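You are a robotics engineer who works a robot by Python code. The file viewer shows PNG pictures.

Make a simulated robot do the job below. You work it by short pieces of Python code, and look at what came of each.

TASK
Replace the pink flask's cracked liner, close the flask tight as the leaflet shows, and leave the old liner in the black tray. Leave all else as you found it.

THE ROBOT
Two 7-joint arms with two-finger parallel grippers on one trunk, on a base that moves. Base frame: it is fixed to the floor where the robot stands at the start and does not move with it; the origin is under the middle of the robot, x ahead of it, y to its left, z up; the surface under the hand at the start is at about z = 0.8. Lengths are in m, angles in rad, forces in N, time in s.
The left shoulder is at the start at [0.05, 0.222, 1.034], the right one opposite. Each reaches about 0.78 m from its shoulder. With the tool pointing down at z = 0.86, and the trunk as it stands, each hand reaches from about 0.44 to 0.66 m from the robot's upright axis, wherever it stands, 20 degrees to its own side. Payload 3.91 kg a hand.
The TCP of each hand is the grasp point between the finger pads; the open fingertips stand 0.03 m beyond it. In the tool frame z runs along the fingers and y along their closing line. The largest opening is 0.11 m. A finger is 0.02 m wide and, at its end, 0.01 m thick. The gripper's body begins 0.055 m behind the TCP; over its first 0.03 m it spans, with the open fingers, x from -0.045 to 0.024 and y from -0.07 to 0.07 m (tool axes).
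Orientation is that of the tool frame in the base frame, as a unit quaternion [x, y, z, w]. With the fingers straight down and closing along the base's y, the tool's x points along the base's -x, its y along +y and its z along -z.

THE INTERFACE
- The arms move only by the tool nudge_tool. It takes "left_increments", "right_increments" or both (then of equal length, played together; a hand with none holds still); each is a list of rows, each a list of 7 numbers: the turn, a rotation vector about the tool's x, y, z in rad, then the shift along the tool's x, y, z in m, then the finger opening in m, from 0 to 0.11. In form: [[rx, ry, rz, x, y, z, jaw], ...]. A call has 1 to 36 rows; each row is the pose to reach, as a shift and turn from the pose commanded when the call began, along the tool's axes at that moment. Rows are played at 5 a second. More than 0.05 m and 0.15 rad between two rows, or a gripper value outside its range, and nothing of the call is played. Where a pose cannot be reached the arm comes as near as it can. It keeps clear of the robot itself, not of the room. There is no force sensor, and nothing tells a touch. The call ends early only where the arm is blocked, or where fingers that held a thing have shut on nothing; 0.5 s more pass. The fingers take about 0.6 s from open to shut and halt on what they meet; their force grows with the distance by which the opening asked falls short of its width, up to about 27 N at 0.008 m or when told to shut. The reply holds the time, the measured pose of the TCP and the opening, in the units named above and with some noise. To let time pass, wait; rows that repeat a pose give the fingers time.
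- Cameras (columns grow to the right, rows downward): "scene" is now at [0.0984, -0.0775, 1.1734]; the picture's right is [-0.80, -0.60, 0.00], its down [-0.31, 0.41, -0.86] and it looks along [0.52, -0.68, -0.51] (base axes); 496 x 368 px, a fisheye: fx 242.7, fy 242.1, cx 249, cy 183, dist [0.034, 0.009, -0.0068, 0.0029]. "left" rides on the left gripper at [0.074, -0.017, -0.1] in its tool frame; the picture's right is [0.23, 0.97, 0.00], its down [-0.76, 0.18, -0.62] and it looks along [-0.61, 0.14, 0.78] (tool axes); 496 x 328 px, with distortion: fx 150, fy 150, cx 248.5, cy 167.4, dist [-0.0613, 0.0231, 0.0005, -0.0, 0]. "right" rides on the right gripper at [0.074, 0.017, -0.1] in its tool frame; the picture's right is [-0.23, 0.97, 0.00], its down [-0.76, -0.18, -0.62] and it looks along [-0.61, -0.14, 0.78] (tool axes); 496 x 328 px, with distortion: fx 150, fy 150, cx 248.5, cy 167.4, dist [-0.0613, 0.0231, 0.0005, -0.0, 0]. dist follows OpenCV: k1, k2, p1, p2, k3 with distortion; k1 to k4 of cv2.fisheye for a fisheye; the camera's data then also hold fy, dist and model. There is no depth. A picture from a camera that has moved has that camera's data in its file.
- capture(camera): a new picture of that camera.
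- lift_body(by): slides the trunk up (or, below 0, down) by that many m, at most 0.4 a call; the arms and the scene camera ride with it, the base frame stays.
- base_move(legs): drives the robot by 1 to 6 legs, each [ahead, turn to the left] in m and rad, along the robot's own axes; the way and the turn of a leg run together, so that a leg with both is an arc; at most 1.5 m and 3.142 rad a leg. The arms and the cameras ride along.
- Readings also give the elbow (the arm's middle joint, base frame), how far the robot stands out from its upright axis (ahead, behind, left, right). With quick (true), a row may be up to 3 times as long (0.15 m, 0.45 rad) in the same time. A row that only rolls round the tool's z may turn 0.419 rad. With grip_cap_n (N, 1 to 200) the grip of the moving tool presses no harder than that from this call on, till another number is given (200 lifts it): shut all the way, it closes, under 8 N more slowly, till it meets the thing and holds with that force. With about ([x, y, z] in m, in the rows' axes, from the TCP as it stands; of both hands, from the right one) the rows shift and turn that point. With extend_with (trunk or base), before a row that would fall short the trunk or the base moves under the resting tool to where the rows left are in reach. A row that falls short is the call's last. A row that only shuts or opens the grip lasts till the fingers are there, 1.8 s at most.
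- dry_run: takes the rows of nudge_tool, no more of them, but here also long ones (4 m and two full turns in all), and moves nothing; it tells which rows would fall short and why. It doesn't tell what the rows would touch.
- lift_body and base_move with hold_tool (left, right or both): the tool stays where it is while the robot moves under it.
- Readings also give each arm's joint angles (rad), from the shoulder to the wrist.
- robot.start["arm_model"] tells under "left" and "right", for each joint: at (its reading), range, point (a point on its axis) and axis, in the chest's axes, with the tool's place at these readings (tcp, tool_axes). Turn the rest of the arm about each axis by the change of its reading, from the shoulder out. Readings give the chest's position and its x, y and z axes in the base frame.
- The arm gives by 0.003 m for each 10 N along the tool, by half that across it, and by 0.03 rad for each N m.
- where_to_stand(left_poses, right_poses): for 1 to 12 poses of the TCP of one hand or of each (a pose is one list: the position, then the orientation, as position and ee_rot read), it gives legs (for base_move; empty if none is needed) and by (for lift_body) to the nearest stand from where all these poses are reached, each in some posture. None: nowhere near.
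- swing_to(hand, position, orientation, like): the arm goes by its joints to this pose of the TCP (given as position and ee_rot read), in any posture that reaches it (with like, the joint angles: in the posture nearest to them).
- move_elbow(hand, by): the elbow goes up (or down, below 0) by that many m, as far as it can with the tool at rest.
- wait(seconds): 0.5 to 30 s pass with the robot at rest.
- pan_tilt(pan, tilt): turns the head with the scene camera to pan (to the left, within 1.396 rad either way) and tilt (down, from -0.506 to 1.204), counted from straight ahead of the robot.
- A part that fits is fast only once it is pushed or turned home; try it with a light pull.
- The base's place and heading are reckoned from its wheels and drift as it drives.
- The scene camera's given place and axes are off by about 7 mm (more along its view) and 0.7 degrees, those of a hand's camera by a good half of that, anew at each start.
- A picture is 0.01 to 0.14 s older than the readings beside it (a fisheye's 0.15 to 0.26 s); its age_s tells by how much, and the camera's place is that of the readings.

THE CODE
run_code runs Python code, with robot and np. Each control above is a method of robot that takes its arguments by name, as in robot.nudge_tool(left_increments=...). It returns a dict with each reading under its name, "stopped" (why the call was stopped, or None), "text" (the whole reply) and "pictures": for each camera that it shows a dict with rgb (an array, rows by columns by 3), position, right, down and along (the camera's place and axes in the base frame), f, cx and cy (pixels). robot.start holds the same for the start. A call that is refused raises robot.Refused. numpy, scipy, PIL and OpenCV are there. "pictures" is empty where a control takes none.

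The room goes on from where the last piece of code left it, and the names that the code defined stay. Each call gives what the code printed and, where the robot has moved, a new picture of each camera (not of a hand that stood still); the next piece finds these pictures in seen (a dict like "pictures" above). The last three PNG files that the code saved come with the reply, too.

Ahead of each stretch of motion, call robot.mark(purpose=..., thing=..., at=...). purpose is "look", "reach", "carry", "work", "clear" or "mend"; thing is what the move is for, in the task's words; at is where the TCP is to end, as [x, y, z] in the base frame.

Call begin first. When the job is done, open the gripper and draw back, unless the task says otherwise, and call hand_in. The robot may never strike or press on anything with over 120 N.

Request:
begin()

```text
The code runs in /workdir/runs/start0.
clock: 0.0
left_position: [0.4006, -0.0412, 1.0379]
left_ee_rot: [0.0, 1.0, 0.0, 0.0]
left_width: 0.1103
left_joint angles: [1.899, 0.068, -1.333, 1.365, -1.29, 1.88, -1.761]
left_elbow: [0.3298, 0.2206, 1.1322]
right_position: [0.2785, -0.2922, 1.1099]
right_ee_rot: [0.001, 1.0, 0.0, 0.0]
right_width: 0.1099
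right_joint angles: [-0.009, 2.149, 0.686, 1.969, -0.745, 1.847, -2.407]
right_elbow: [0.0679, -0.4655, 1.208]
trunk travel left (down, up): [-0.276, 0.206]
robot x, y, heading: [-0.0004, -0.001, 0.005]
stands out: [0.446, 0.293, 0.293, 0.539]
chest position: [0.0008, -0.0006, 1.0327]
chest axes: [[1.0, 0.0, 0.0], [0.0, 1.0, 0.0], [0.0, 0.0, 1.0]]
head pan, tilt: [-0.925, 0.541]
at 0 s; pictures: scene, right, left
```

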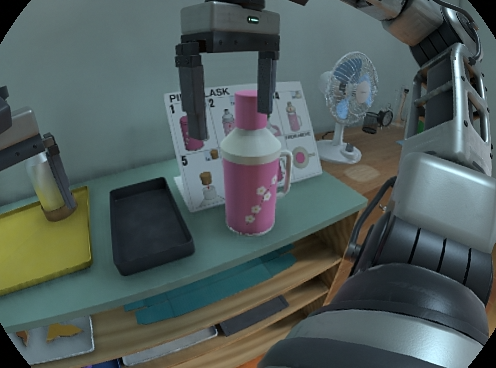

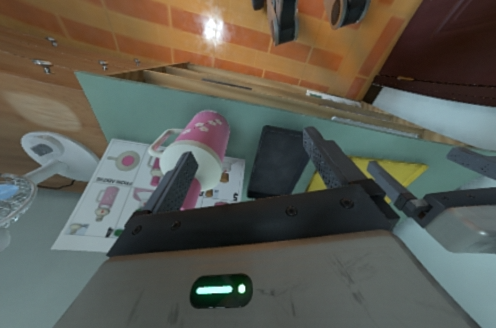

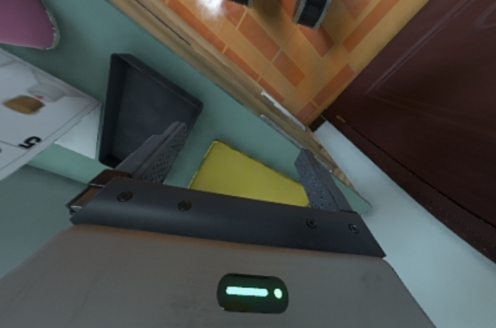

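```python
from PIL import Image
import cv2
def save(p,name,scale=3,crop=None):
    im=Image.fromarray(p['rgb'].astype(np.uint8))
    if crop: im=im.crop(crop)
    im=im.resize((int(im.width*scale),int(im.height*scale)),Image.LANCZOS)
    im.save(name)
print(robot.start.keys())
P=robot.start['pictures']
for k,p in P.items():
    print(k,{a:b for a,b in p.items() if a!='rgb'})
save(P['scene'],'a.png',3)
save(P['scene'],'b.png',6,(150,70,330,250))
save(P['right'],'c.png',3)
print(robot.start['arm_model'])
print(robot.start['text'])
```

```text
dict_keys(['stopped', 'text', 'clock', 'left_position', 'left_ee_rot', 'left_width', 'left_joint angles', 'left_elbow', 'right_position', 'right_ee_rot', 'right_width', 'right_joint angles', 'right_elbow', 'trunk travel left (down, up)', 'robot x, y, heading', 'stands out', 'chest position', 'chest axes', 'head pan, tilt', 'pictures', 'arm_model'])
scene {'position': array([ 0.0984, -0.0775,  1.1734]), 'right': array([-0.7985, -0.602 ,  0.    ]), 'down': array([-0.3098,  0.411 , -0.8574]), 'along': array([ 0.5161, -0.6846, -0.5147]), 'f': 242.7, 'cx': 249.0, 'cy': 183.0, 'fy': 242.1, 'dist': array([ 0.034 ,  0.009 , -0.0068,  0.0029]), 'model': 'fisheye', 'age_s': 0.216}
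right {'position': array([ 0.2057, -0.2757,  1.209 ]), 'right': array([0.2287, 0.9735, 0.    ]), 'down': array([ 0.7611, -0.1788,  0.6236]), 'along': array([ 0.607 , -0.1426, -0.7818]), 'f': 150.0, 'cx': 248.5, 'cy': 167.4, 'fy': 150.0, 'dist': array([-0.0613,  0.0231,  0.0005, -0.    ,  0.    ]), 'model': 'radial', 'age_s': 0.035}
left {'position': array([ 0.3279, -0.0593,  1.1372]), 'right': array([-2.285e-01,  9.735e-01, -7.000e-04]), 'down': array([0.7614, 0.1792, 0.623 ]), 'along': array([ 0.6066,  0.1418, -0.7823]), 'f': 150.0, 'cx': 248.5, 'cy': 167.4, 'fy': 150.0, 'dist': array([-0.0613,  0.0231,  0.0005, -0.    ,  0.    ]), 'model': 'radial', 'age_s': 0.022}
{'left': {'at': [1.89857, 0.06737, -1.33308, 1.36397, -1.28962, 1.88042, -1.76139], 'range': [[-1.15192, 2.96706], [-0.40143, 2.56563], [-2.56563, 2.56563], [0.03491, 2.51327], [-2.86234, 2.86234], [-2.00713, 2.00713], [-3.00197, 3.00197]], 'point': [[0.05, 0.1578, 0.0], [0.05, 0.2222, 0.0], [0.1343, 0.2282, 0.0287], [0.3308, 0.2229, 0.1005], [0.366, 0.142, 0.1338], [0.4013, -0.0412, 0.1935], [0.4013, -0.0412, 0.1385]], 'axis': [[0.0, -1.0, 0.0], [-0.3219, 0.0, 0.9468], [-0.9446, -0.0673, -0.3212], [0.3279, -0.235, -0.915], [-0.1803, 0.9352, -0.3048], [0.9819, 0.1893, 0.0], [0.0, 0.0001, 1.0]], 'slides': [False, False, False, False, False, False, False], 'tcp': [0.4013, -0.0412, 0.0035], 'tool_axes': [[-1.0, 0.0002, 0.0], [0.0002, 1.0, -0.0001], [0.0, -0.0001, -1.0]]}, 'right': {'at': [-0.00785, 2.1492, 0.68644, 1.96873, -0.74543, 1.84586, -2.40733], 'range': [[-1.15192, 2.96706], [-0.40143, 2.56563], [-2.56563, 2.56563], [0.03491, 2.51327], [-2.86234, 2.86234], [-2.00713, 2.00713], [-3.00197, 3.00197]], 'point': [[0.05, -0.1578, 0.0], [0.05, -0.2222, 0.0], [0.0504, -0.297, 0.0488], [0.0668, -0.4645, 0.1732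], [0.1389, -0.4179, 0.2124], [0.2789, -0.2918, 0.2656], [0.2789, -0.2918, 0.2106]], 'axis': [[0.0, -1.0, 0.0], [-1.0, 0.0, 0.0079], [0.0043, -0.8374, 0.5466], [-0.6287, 0.4228, 0.6527], [0.7152, 0.6439, 0.2719], [-0.669, 0.7432, -0.0001], [0.0002, 0.0001, -1.0]], 'slides': [False, False, False, False, False, False, False], 'tcp': [0.279, -0.2918, 0.0756], 'tool_axes': [[-1.0, 0.0013, -0.0002], [0.0013, 1.0, 0.0001], [0.0002, 0.0001, -1.0]]}}
clock: 0.0
left_position: [0.4006, -0.0412, 1.0379]
left_ee_rot: [0.0, 1.0, 0.0, 0.0]
left_width: 0.1103
left_joint angles: [1.899, 0.068, -1.333, 1.365, -1.29, 1.88, -1.761]
left_elbow: [0.3298, 0.2206, 1.1322]
right_position: [0.2785, -0.2922, 1.1099]
right_ee_rot: [0.001, 1.0, 0.0, 0.0]
right_width: 0.1099
right_joint angles: [-0.009, 2.149, 0.686, 1.969, -0.745, 1.847, -2.407]
right_elbow: [0.0679, -0.4655, 1.208]
trunk travel left (down, up): [-0.276, 0.206]
robot x, y, heading: [-0.0004, -0.001, 0.005]
stands out: [0.446, 0.293, 0.293, 0.539]
chest position: [0.0008, -0.0006, 1.0327]
chest axes: [[1.0, 0.0, 0.0], [0.0, 1.0, 0.0], [0.0, 0.0, 1.0]]
head pan, tilt: [-0.925, 0.541]
at 0 s; pictures: a.png, b.png, c.png
```

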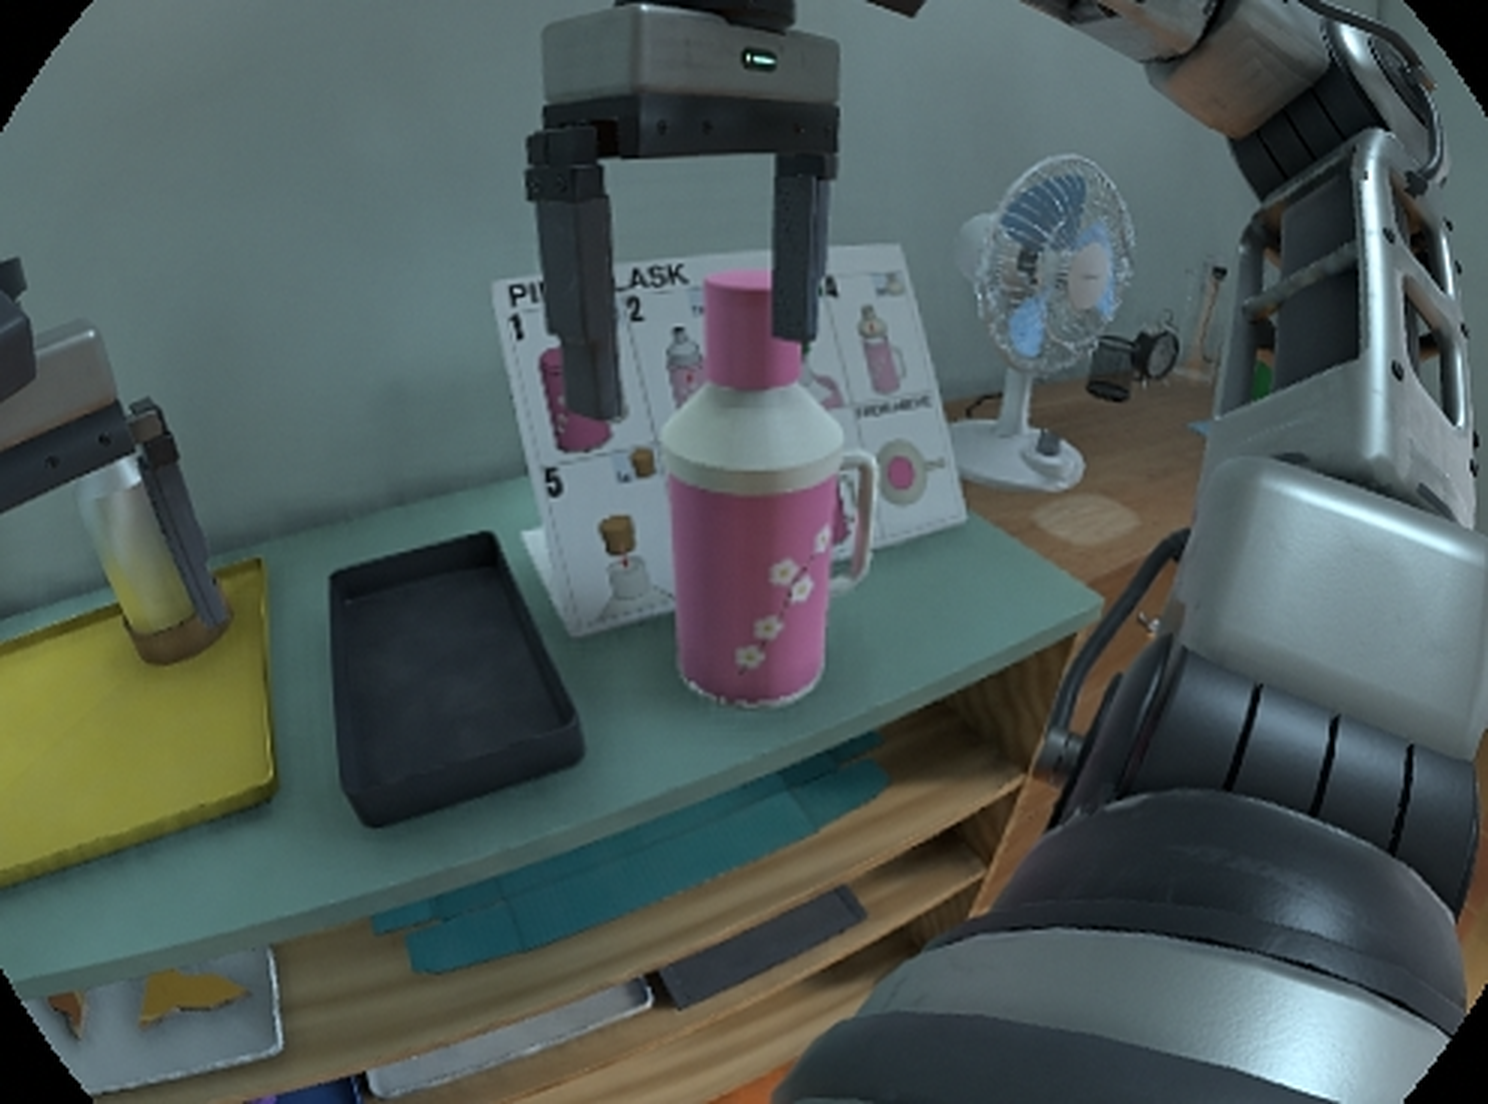

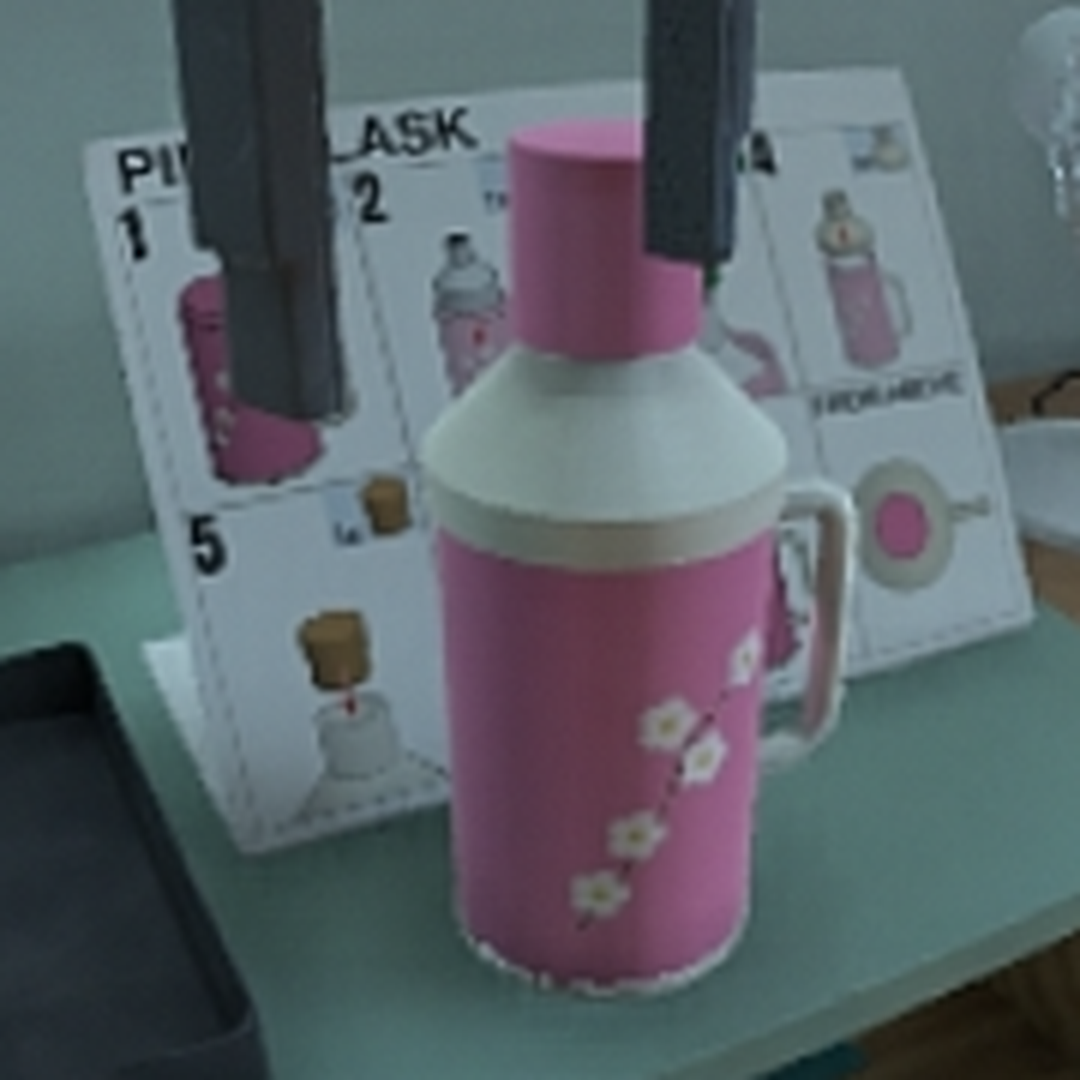

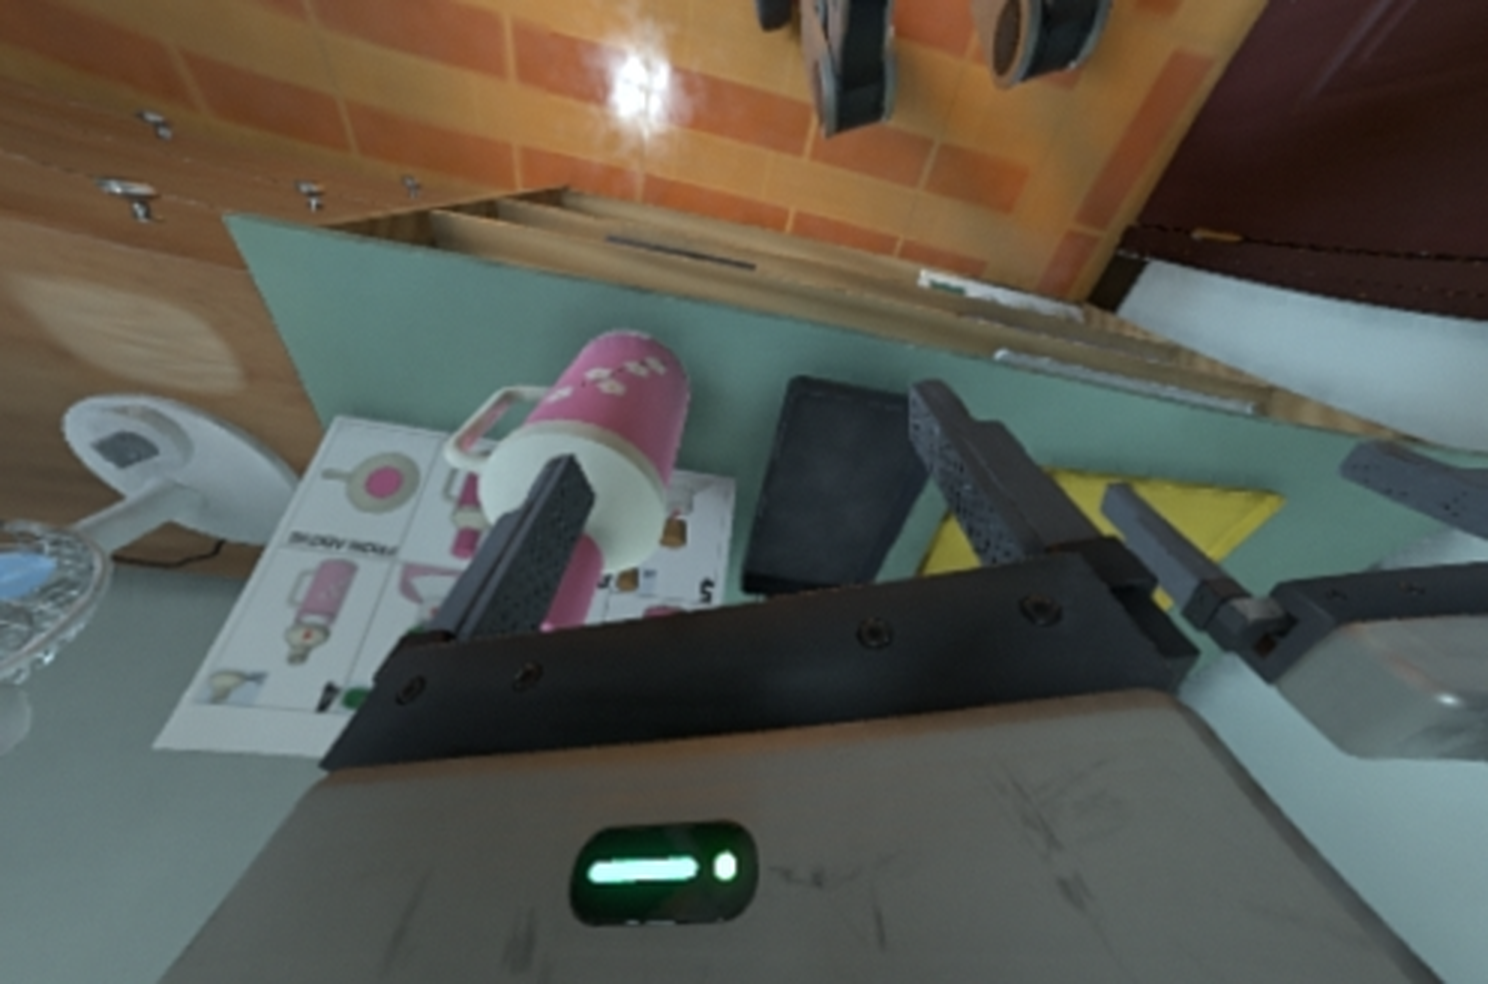

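```python
from scipy.spatial.transform import Rotation as R, Slerp
np.set_printoptions(precision=4,suppress=True,linewidth=150)
def KD(p):
    K=np.array([[p['f'],0,p['cx']],[0,p.get('fy',p['f']),p['cy']],[0,0,1.]])
    return K,np.array(p['dist'],float)
def camR(p): return np.array([p['right'],p['down'],p['along']]).T
def ray(p,u,v):
    K,D=KD(p); pt=np.array([[[u,v]]],float)
    if p['model']=='fisheye': n=cv2.fisheye.undistortPoints(pt,K,D.reshape(4,1))[0,0]
    else: n=cv2.undistortPointsIter(pt,K,D,None,None,(3,100,1e-9))[0,0]
    d=camR(p)@np.array([n[0],n[1],1.]); return d/np.linalg.norm(d)
def proj(p,X):
    X=np.atleast_2d(np.array(X,float)); c=(X-p['position'])@camR(p); K,D=KD(p)
    if p['model']=='fisheye':
        r=np.hypot(c[:,0],c[:,1]); th=np.arctan2(r,c[:,2])
        td=th*(1+D[0]*th**2+D[1]*th**4+D[2]*th**6+D[3]*th**8)
        return np.c_[K[0,0]*td*c[:,0]/np.maximum(r,1e-9)+K[0,2],K[1,1]*td*c[:,1]/np.maximum(r,1e-9)+K[1,2]]
    return cv2.projectPoints(c,np.zeros(3),np.zeros(3),K,D)[0][:,0]
def onz(p,u,v,z):
    d=ray(p,u,v); return p['position']+d*(z-p['position'][2])/d[2]
def tri(obs):
    A=np.zeros((3,3));b=np.zeros(3)
    for p,u,v in obs:
        d=ray(p,u,v);M=np.eye(3)-np.outer(d,d);A+=M;b+=M@p['position']
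    X=np.linalg.solve(A,b)
    return X,[np.round(proj(p,X)[0]-[u,v],1) for p,u,v in obs]
S0,R0,L0=P['scene'],P['right'],P['left']
# table corner
print('corner',tri([(S0,1102/3,601/3),(R0,224/3,216/3)]))
print('leaf br',tri([(S0,967/3,520/3),(R0,335/3,415/3)]))
print('leaf bl',tri([(S0,574/3,637/3),(R0,735/3,477/3)]))
print('leaf tr',tri([(S0,899/3,244/3),(R0,153/3,747/3)]))
for n,(u,v) in dict(edge1=(1102,601),edge2=(500,862),edge3=(10,975),back1=(480,485),back2=(10,620),flaskfront=(752,708),trayFL=(365,827),trayFR=(582,760),trayBL=(330,575),trayBR=(492,533),yFR=(275,800),yBR=(265,560),liner=(180,660)).items():
    print(n,onz(S0,u/3,v/3,0.8))
save(L0,'a.png',3)
```

```text
corner (array([ 0.1461, -0.6743,  0.8134]), [array([-1.3,  0.4]), array([-2.7, -1.5])])
leaf br (array([ 0.3003, -0.7038,  0.8337]), [array([-1.3,  0.1]), array([-1.6, -0.8])])
leaf bl (array([ 0.4665, -0.3468,  0.831 ]), [array([0.8, 0.3]), array([0.4, 0.5])])
leaf tr (array([ 0.3935, -0.6898,  1.0942]), [array([-1.4, -0. ]), array([-3.3, -0.4])])
edge1 [ 0.1448 -0.7007  0.8   ]
edge2 [ 0.3689 -0.1851  0.8   ]
edge3 [0.53   0.1362 0.8   ]
back1 [ 0.8271 -0.4989  0.8   ]
back2 [1.0689 0.0796 0.8   ]
flaskfront [ 0.3323 -0.3939  0.8   ]
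trayFL [ 0.459  -0.1372  0.8   ]
trayFR [ 0.393 -0.279  0.8  ]
trayBL [ 0.7866 -0.2718  0.8   ]
trayBR [ 0.712  -0.4358  0.8   ]
yFR [ 0.5311 -0.0982  0.8   ]
yBR [ 0.888  -0.2312  0.8   ]
liner [ 0.7752 -0.0925  0.8   ]
at 0 s; pictures: a.png
```

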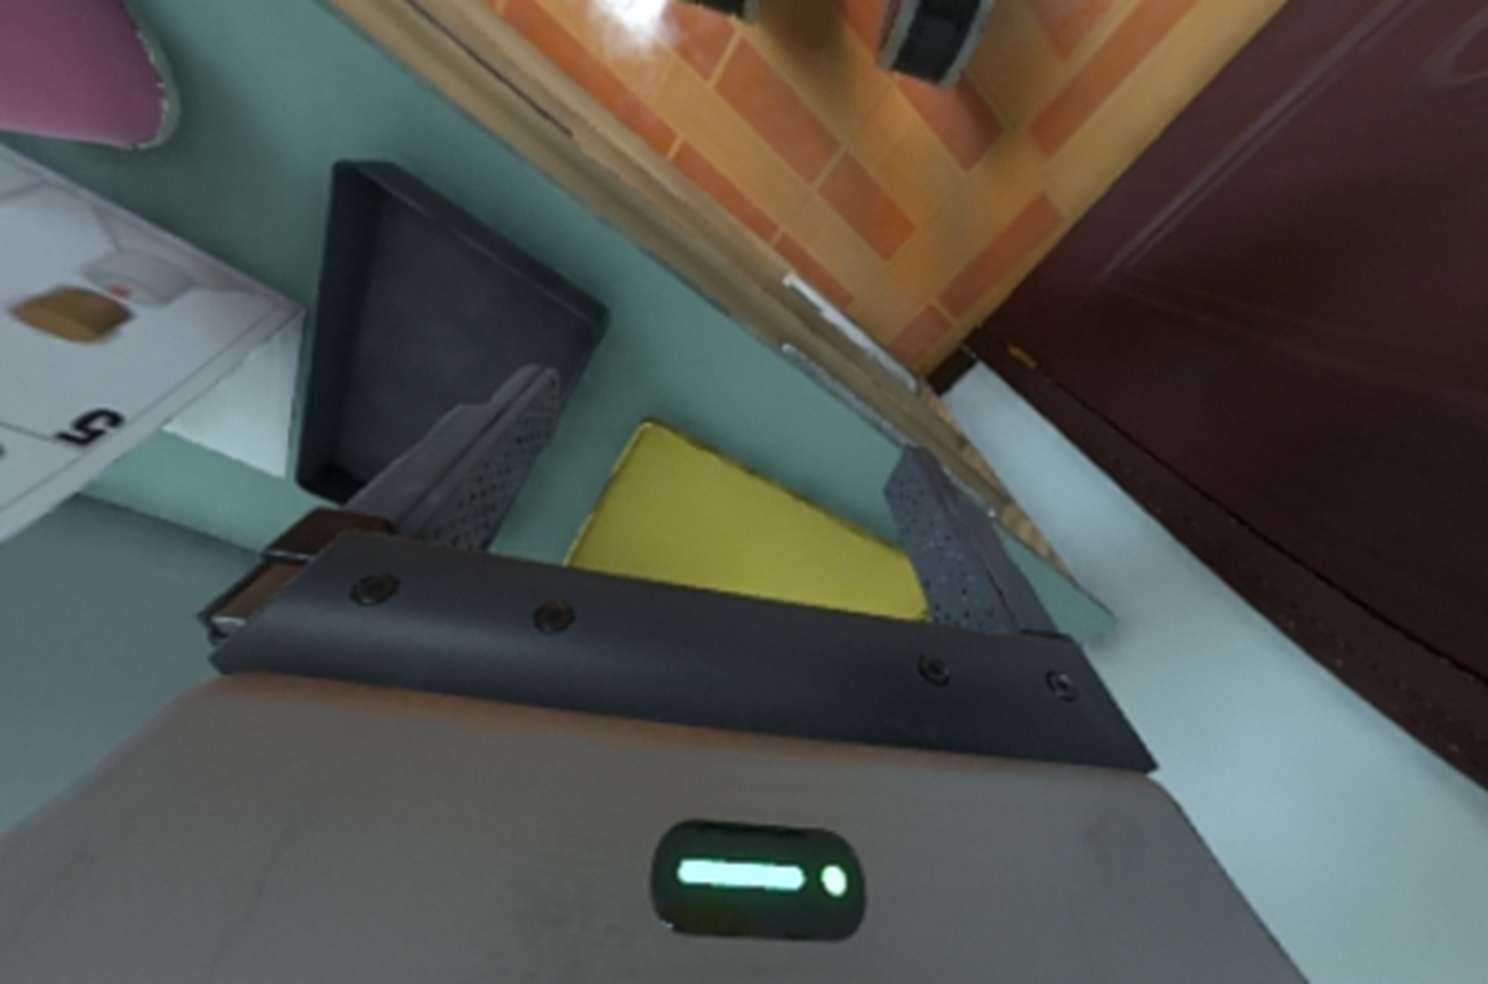

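```python
def cap(cam,n=6):
    ps=[robot.capture(camera=cam)['pictures'][cam] for _ in range(n)]
    p=dict(ps[-1]); p['rgb']=np.mean([q['rgb'].astype(float) for q in ps],0)
    for k in ['position','right','down','along']: p[k]=np.mean([q[k] for q in ps],0)
    return p
def save(p,name,scale=3,crop=None,gamma=1.0,rot=False,grid=0,pts=None):
    a=(np.clip(p['rgb']/255.,0,1)**gamma*255).astype(np.float32)
    x0,y0=0,0
    if crop: a=a[crop[1]:crop[3],crop[0]:crop[2]]; x0,y0=crop[:2]
    a=np.clip(cv2.resize(a,None,fx=scale,fy=scale,interpolation=cv2.INTER_CUBIC),0,255).astype(np.uint8).copy()
    if pts is not None:
        for q in pts:
            if np.all(np.isfinite(q)) and abs(q[0])<5000 and abs(q[1])<5000: cv2.circle(a,(int(round((q[0]-x0+.5)*scale-.5)),int(round((q[1]-y0+.5)*scale-.5))),1,(0,255,0),-1)
    if grid:
        for u in range((x0//grid+1)*grid,x0+int(a.shape[1]/scale),grid):
            X=int((u-x0+.5)*scale); cv2.line(a,(X,0),(X,10),(255,255,0),1); cv2.putText(a,str(u),(X-12,24),0,0.4,(255,255,0),1)
        for v in range((y0//grid+1)*grid,y0+int(a.shape[0]/scale),grid):
            Y=int((v-y0+.5)*scale); cv2.line(a,(0,Y),(10,Y),(255,255,0),1); cv2.putText(a,str(v),(12,Y+4),0,0.4,(255,255,0),1)
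    if rot: a=a[::-1,::-1]
    Image.fromarray(a).save(name)
S0=cap('scene');R0=cap('right');L0=cap('left')
r=robot.capture(camera='scene');print(r['text'])
save(S0,'a.png',7,(150,70,330,250),0.8,grid=10)
save(R0,'b.png',6,(40,95,260,265),0.8,rot=True)
save(L0,'c.png',6,(0,0,230,190),0.8,grid=10)
```

```text
taken
at 0 s; pictures: a.png, b.png, c.png
```

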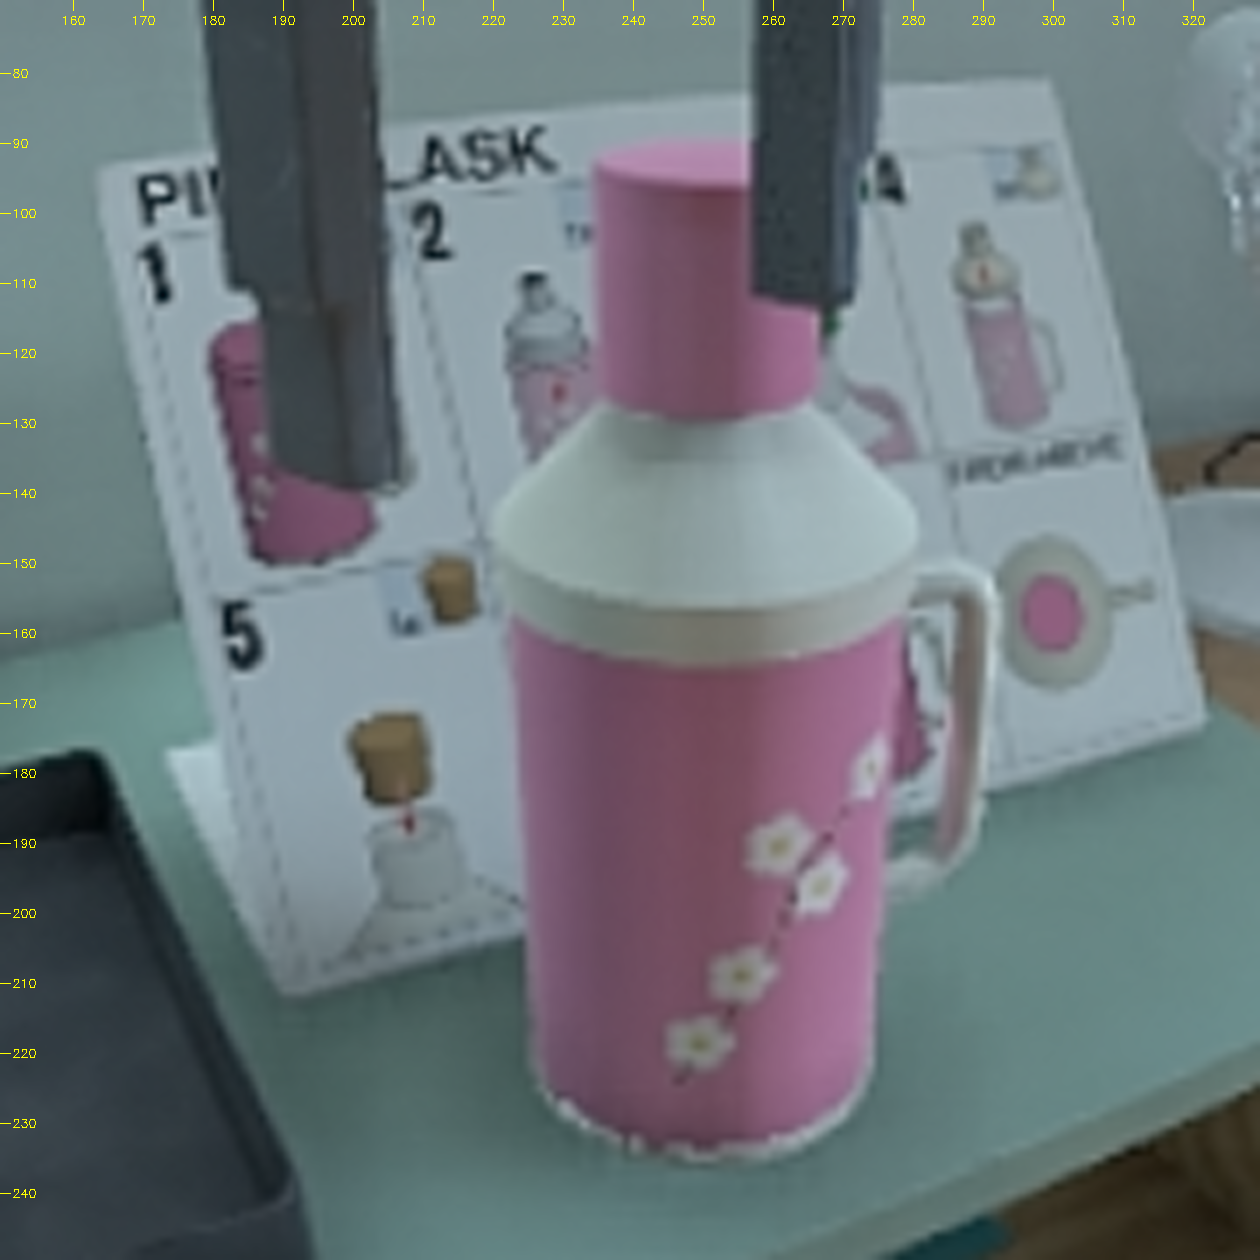

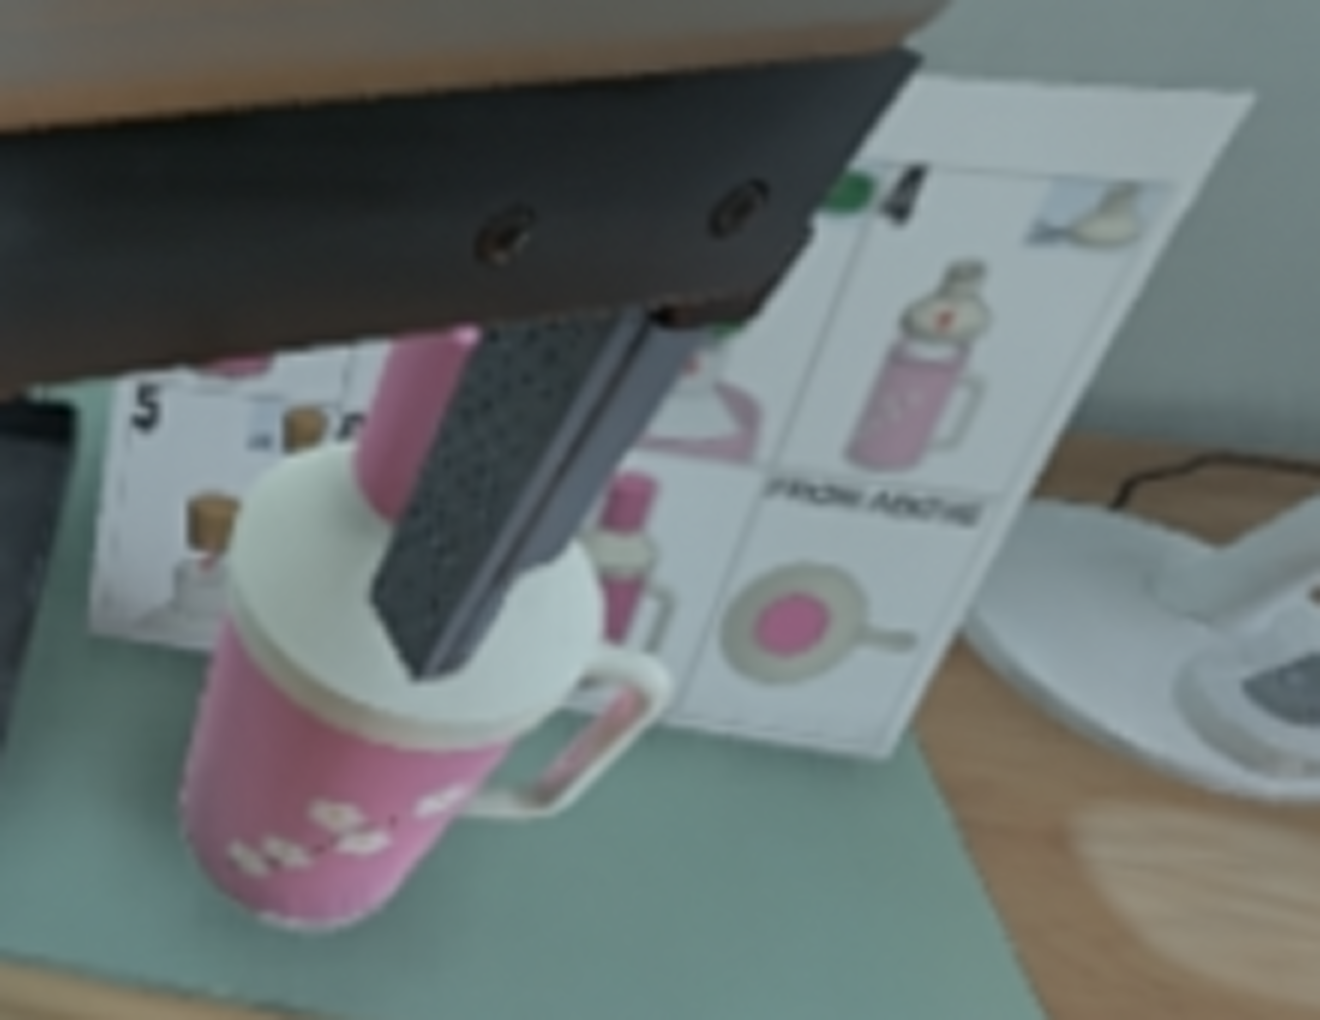

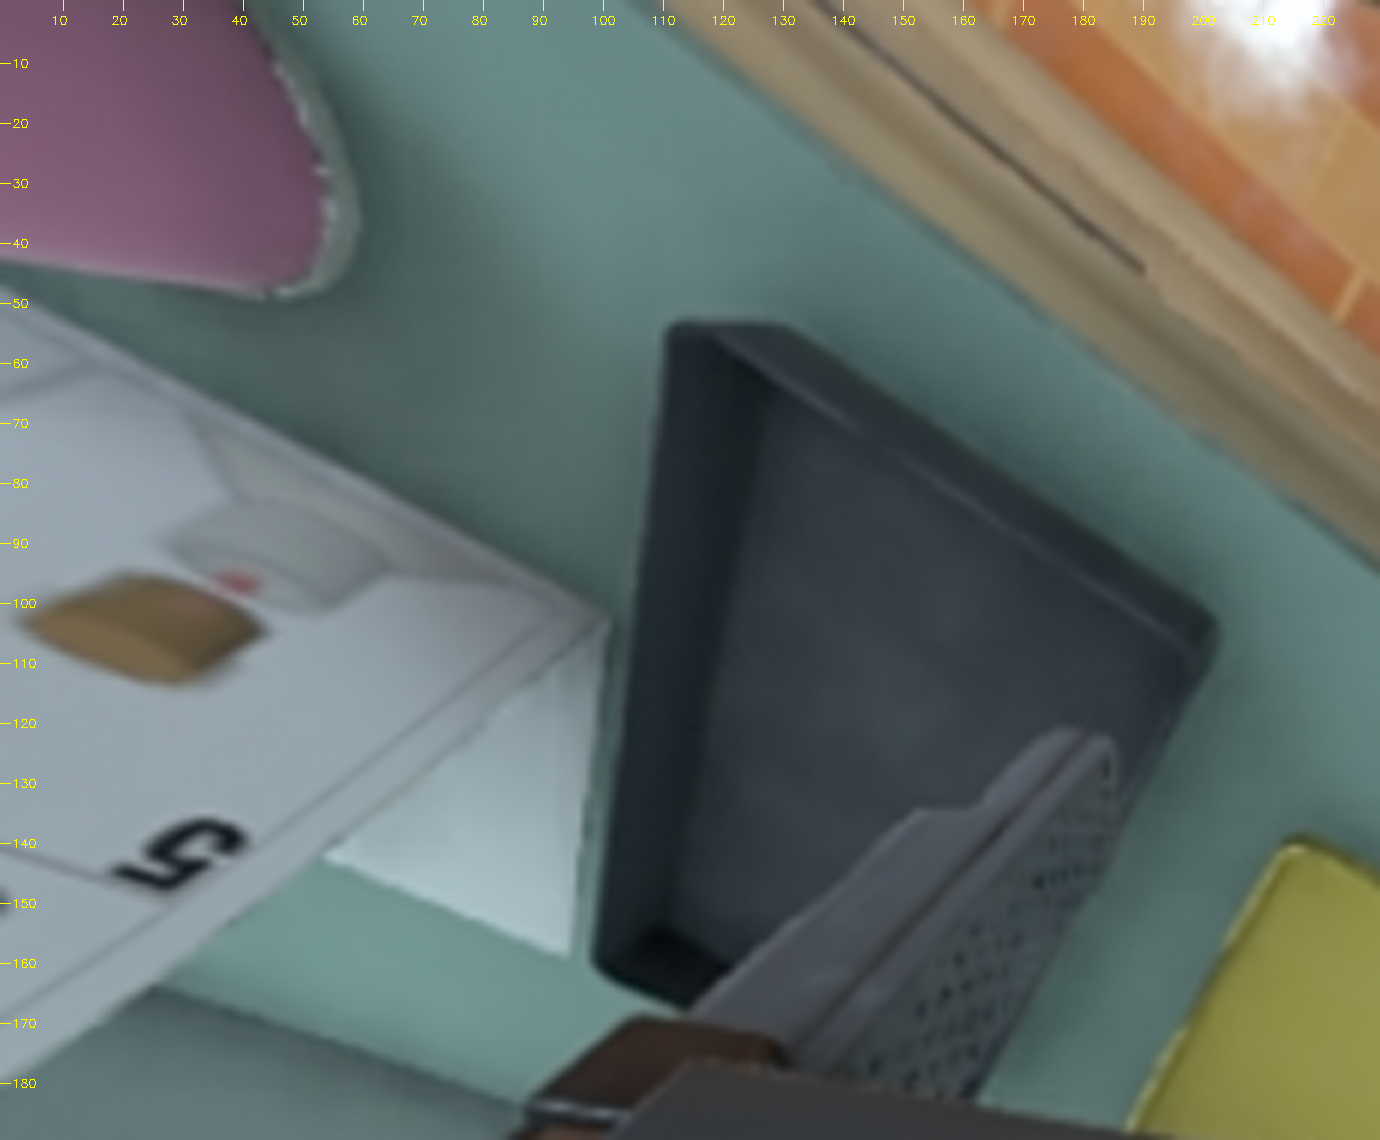

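```python
print('leaf bl',tri([(S0,191,212),(R0,244.5,158.7),(L0,101.3,102.8)]))
print('leaf foot back',tri([(S0,173.3,177),(L0,94.5,159)]))
print('leaf br',tri([(S0,322,172.8),(R0,260-886/6-.5,265-760/6-.5)]))
print('leaf tr',tri([(S0,299.5,80.8),(R0,260-1255/6-.5,265-92/6-.5)]))
print('flower1',tri([(S0,150+698/7-.5,70+1043/7-.5),(R0,260-248/6-.5,265-858/6-.5)]))
print('flower3',tri([(S0,150+779/7-.5,70+845/7-.5),(R0,260-338/6-.5,265-813/6-.5)]))
print('flower4',tri([(S0,150+819/7-.5,70+886/7-.5),(R0,260-364/6-.5,265-841/6-.5)]))
print('ytray',tri([(S0,275/3,790/3),(R0,1050/3,468/3),(L0,215.5,140)]))
robot.mark(purpose='look',thing='new liner and yellow tray',at=[0.4,-0.04,1.04])
r=robot.pan_tilt(pan=-0.05,tilt=0.5)
print(r['text'])
S1=cap('scene')
save(S1,'a.png',3,None,0.8,grid=20)
```

```text
leaf bl (array([ 0.4802, -0.3519,  0.8135]), [array([-0.1,  3.1]), array([0.5, 1.3]), array([-3.9, -0.6])])
leaf foot back (array([ 0.6499, -0.4271,  0.818 ]), [array([-0.9,  2.7]), array([-4.1,  1.3])])
leaf br (array([ 0.2978, -0.6938,  0.8407]), [array([-1.1,  0.1]), array([-1.4, -0.7])])
leaf tr (array([ 0.3903, -0.683 ,  1.0964]), [array([-1.2,  0. ]), array([-3. , -0.3])])
flower1 (array([ 0.3207, -0.3751,  0.8683]), [array([0.6, 0.1]), array([0.4, 0.4])])
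flower3 (array([ 0.3063, -0.3907,  0.9325]), [array([0.5, 0.1]), array([0.3, 0.3])])
flower4 (array([ 0.3007, -0.4024,  0.9154]), [array([0.4, 0.1]), array([0.3, 0.3])])
ytray (array([ 0.4552, -0.0874,  0.8984]), [array([-11. ,  -7.4]), array([-5.6, -3.5]), array([ 0.7, -5.2])])
clock: 1.6
left_position: [0.4006, -0.0412, 1.0379]
left_ee_rot: [0.0, 1.0, 0.0, 0.0]
left_width: 0.1103
left_joint angles: [1.899, 0.068, -1.333, 1.365, -1.29, 1.88, -1.761]
left_elbow: [0.3298, 0.2206, 1.1322]
right_position: [0.2785, -0.2922, 1.1099]
right_ee_rot: [0.001, 1.0, 0.0, 0.0]
right_width: 0.1099
right_joint angles: [-0.009, 2.149, 0.686, 1.969, -0.745, 1.847, -2.407]
right_elbow: [0.0679, -0.4655, 1.208]
trunk travel left (down, up): [-0.276, 0.206]
robot x, y, heading: [-0.0004, -0.001, 0.005]
stands out: [0.446, 0.293, 0.293, 0.539]
chest position: [0.0008, -0.0006, 1.0327]
chest axes: [[1.0, 0.0, 0.0], [0.0, 1.0, 0.0], [0.0, 0.0, 1.0]]
head pan, tilt: [-0.051, 0.499]
at 2 s; pictures: scene, a.png
```

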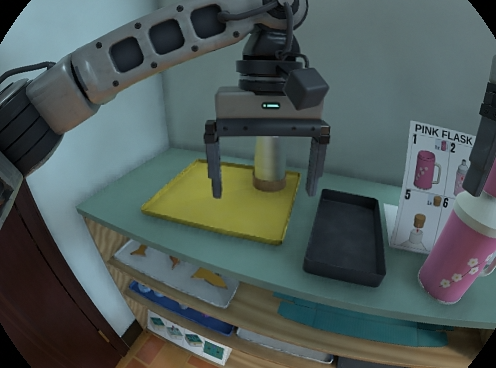

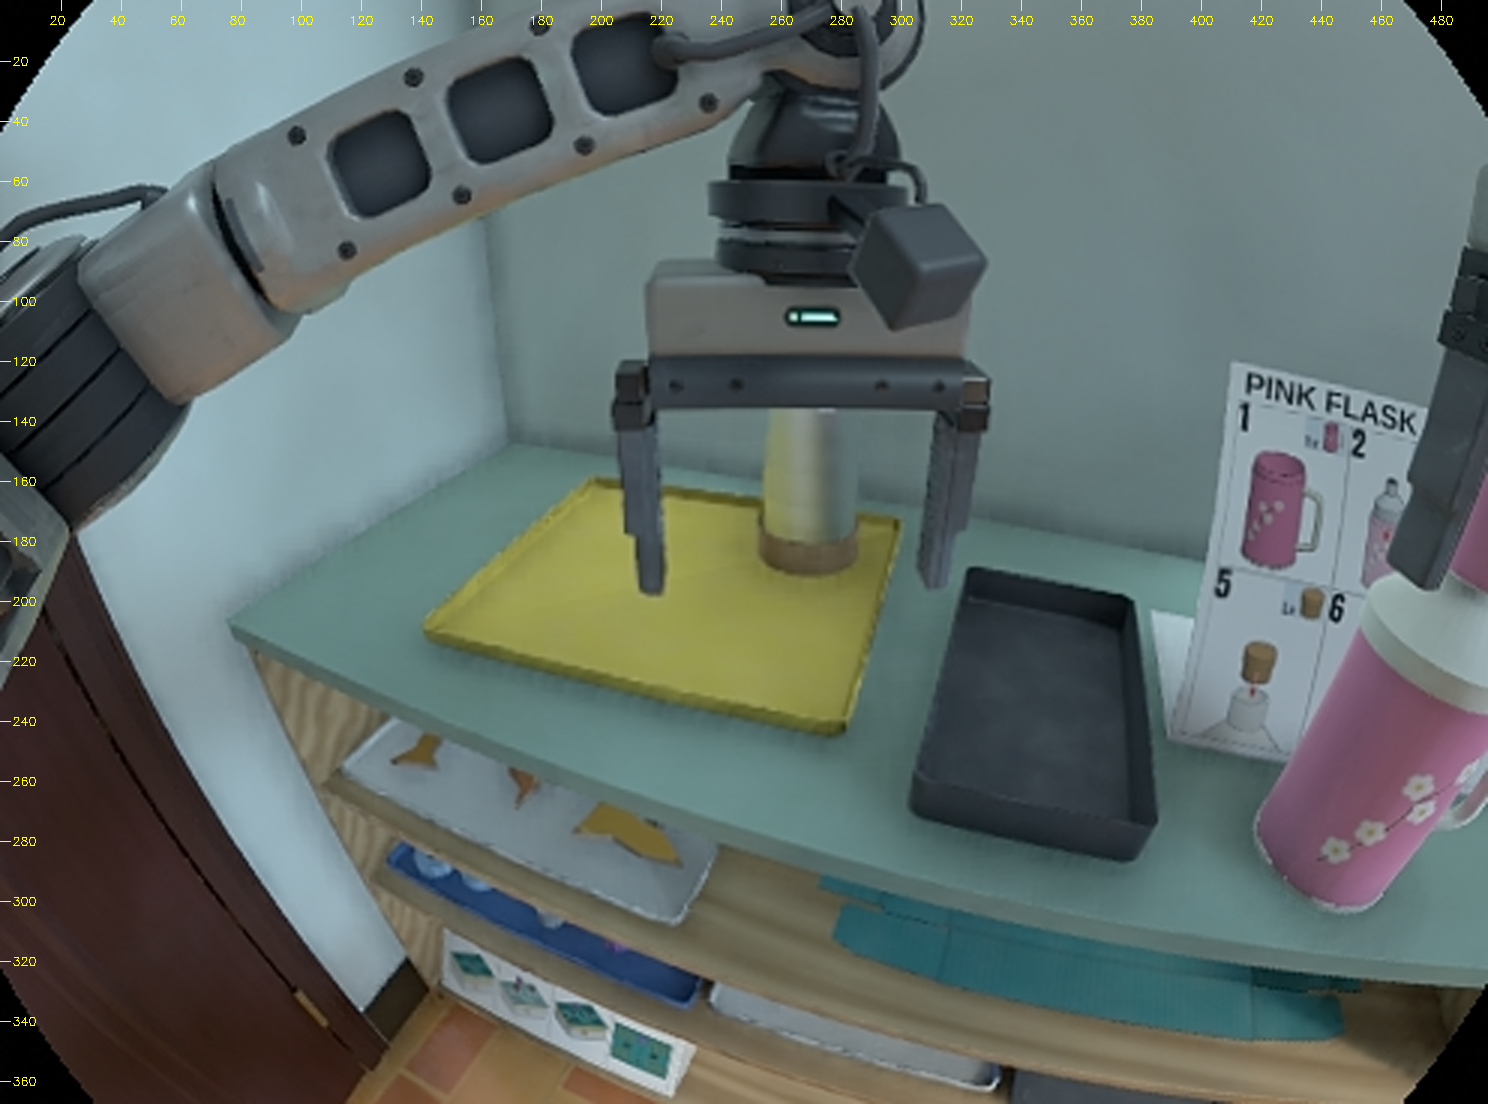

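```python
print({k:v for k,v in S1.items() if k!='rgb'})
save(S1,'a.png',7,(300,110,496,320),0.8,grid=10)
save(S1,'b.png',7,(130,110,340,260),0.8,grid=10)
save(R0,'c.png',6,(40,60,290,265),0.8,grid=10)
```

```text
{'position': array([ 0.138 , -0.005 ,  1.1775]), 'right': array([-0.0507, -0.9987,  0.    ]), 'down': array([-0.4779,  0.0242, -0.8781]), 'along': array([ 0.8769, -0.0445, -0.4786]), 'f': 242.7, 'cx': 249.0, 'cy': 183.0, 'fy': 242.1, 'dist': array([ 0.034 ,  0.009 , -0.0068,  0.0029]), 'model': 'fisheye', 'age_s': 0.224}
at 2 s; pictures: a.png, b.png, c.png
```

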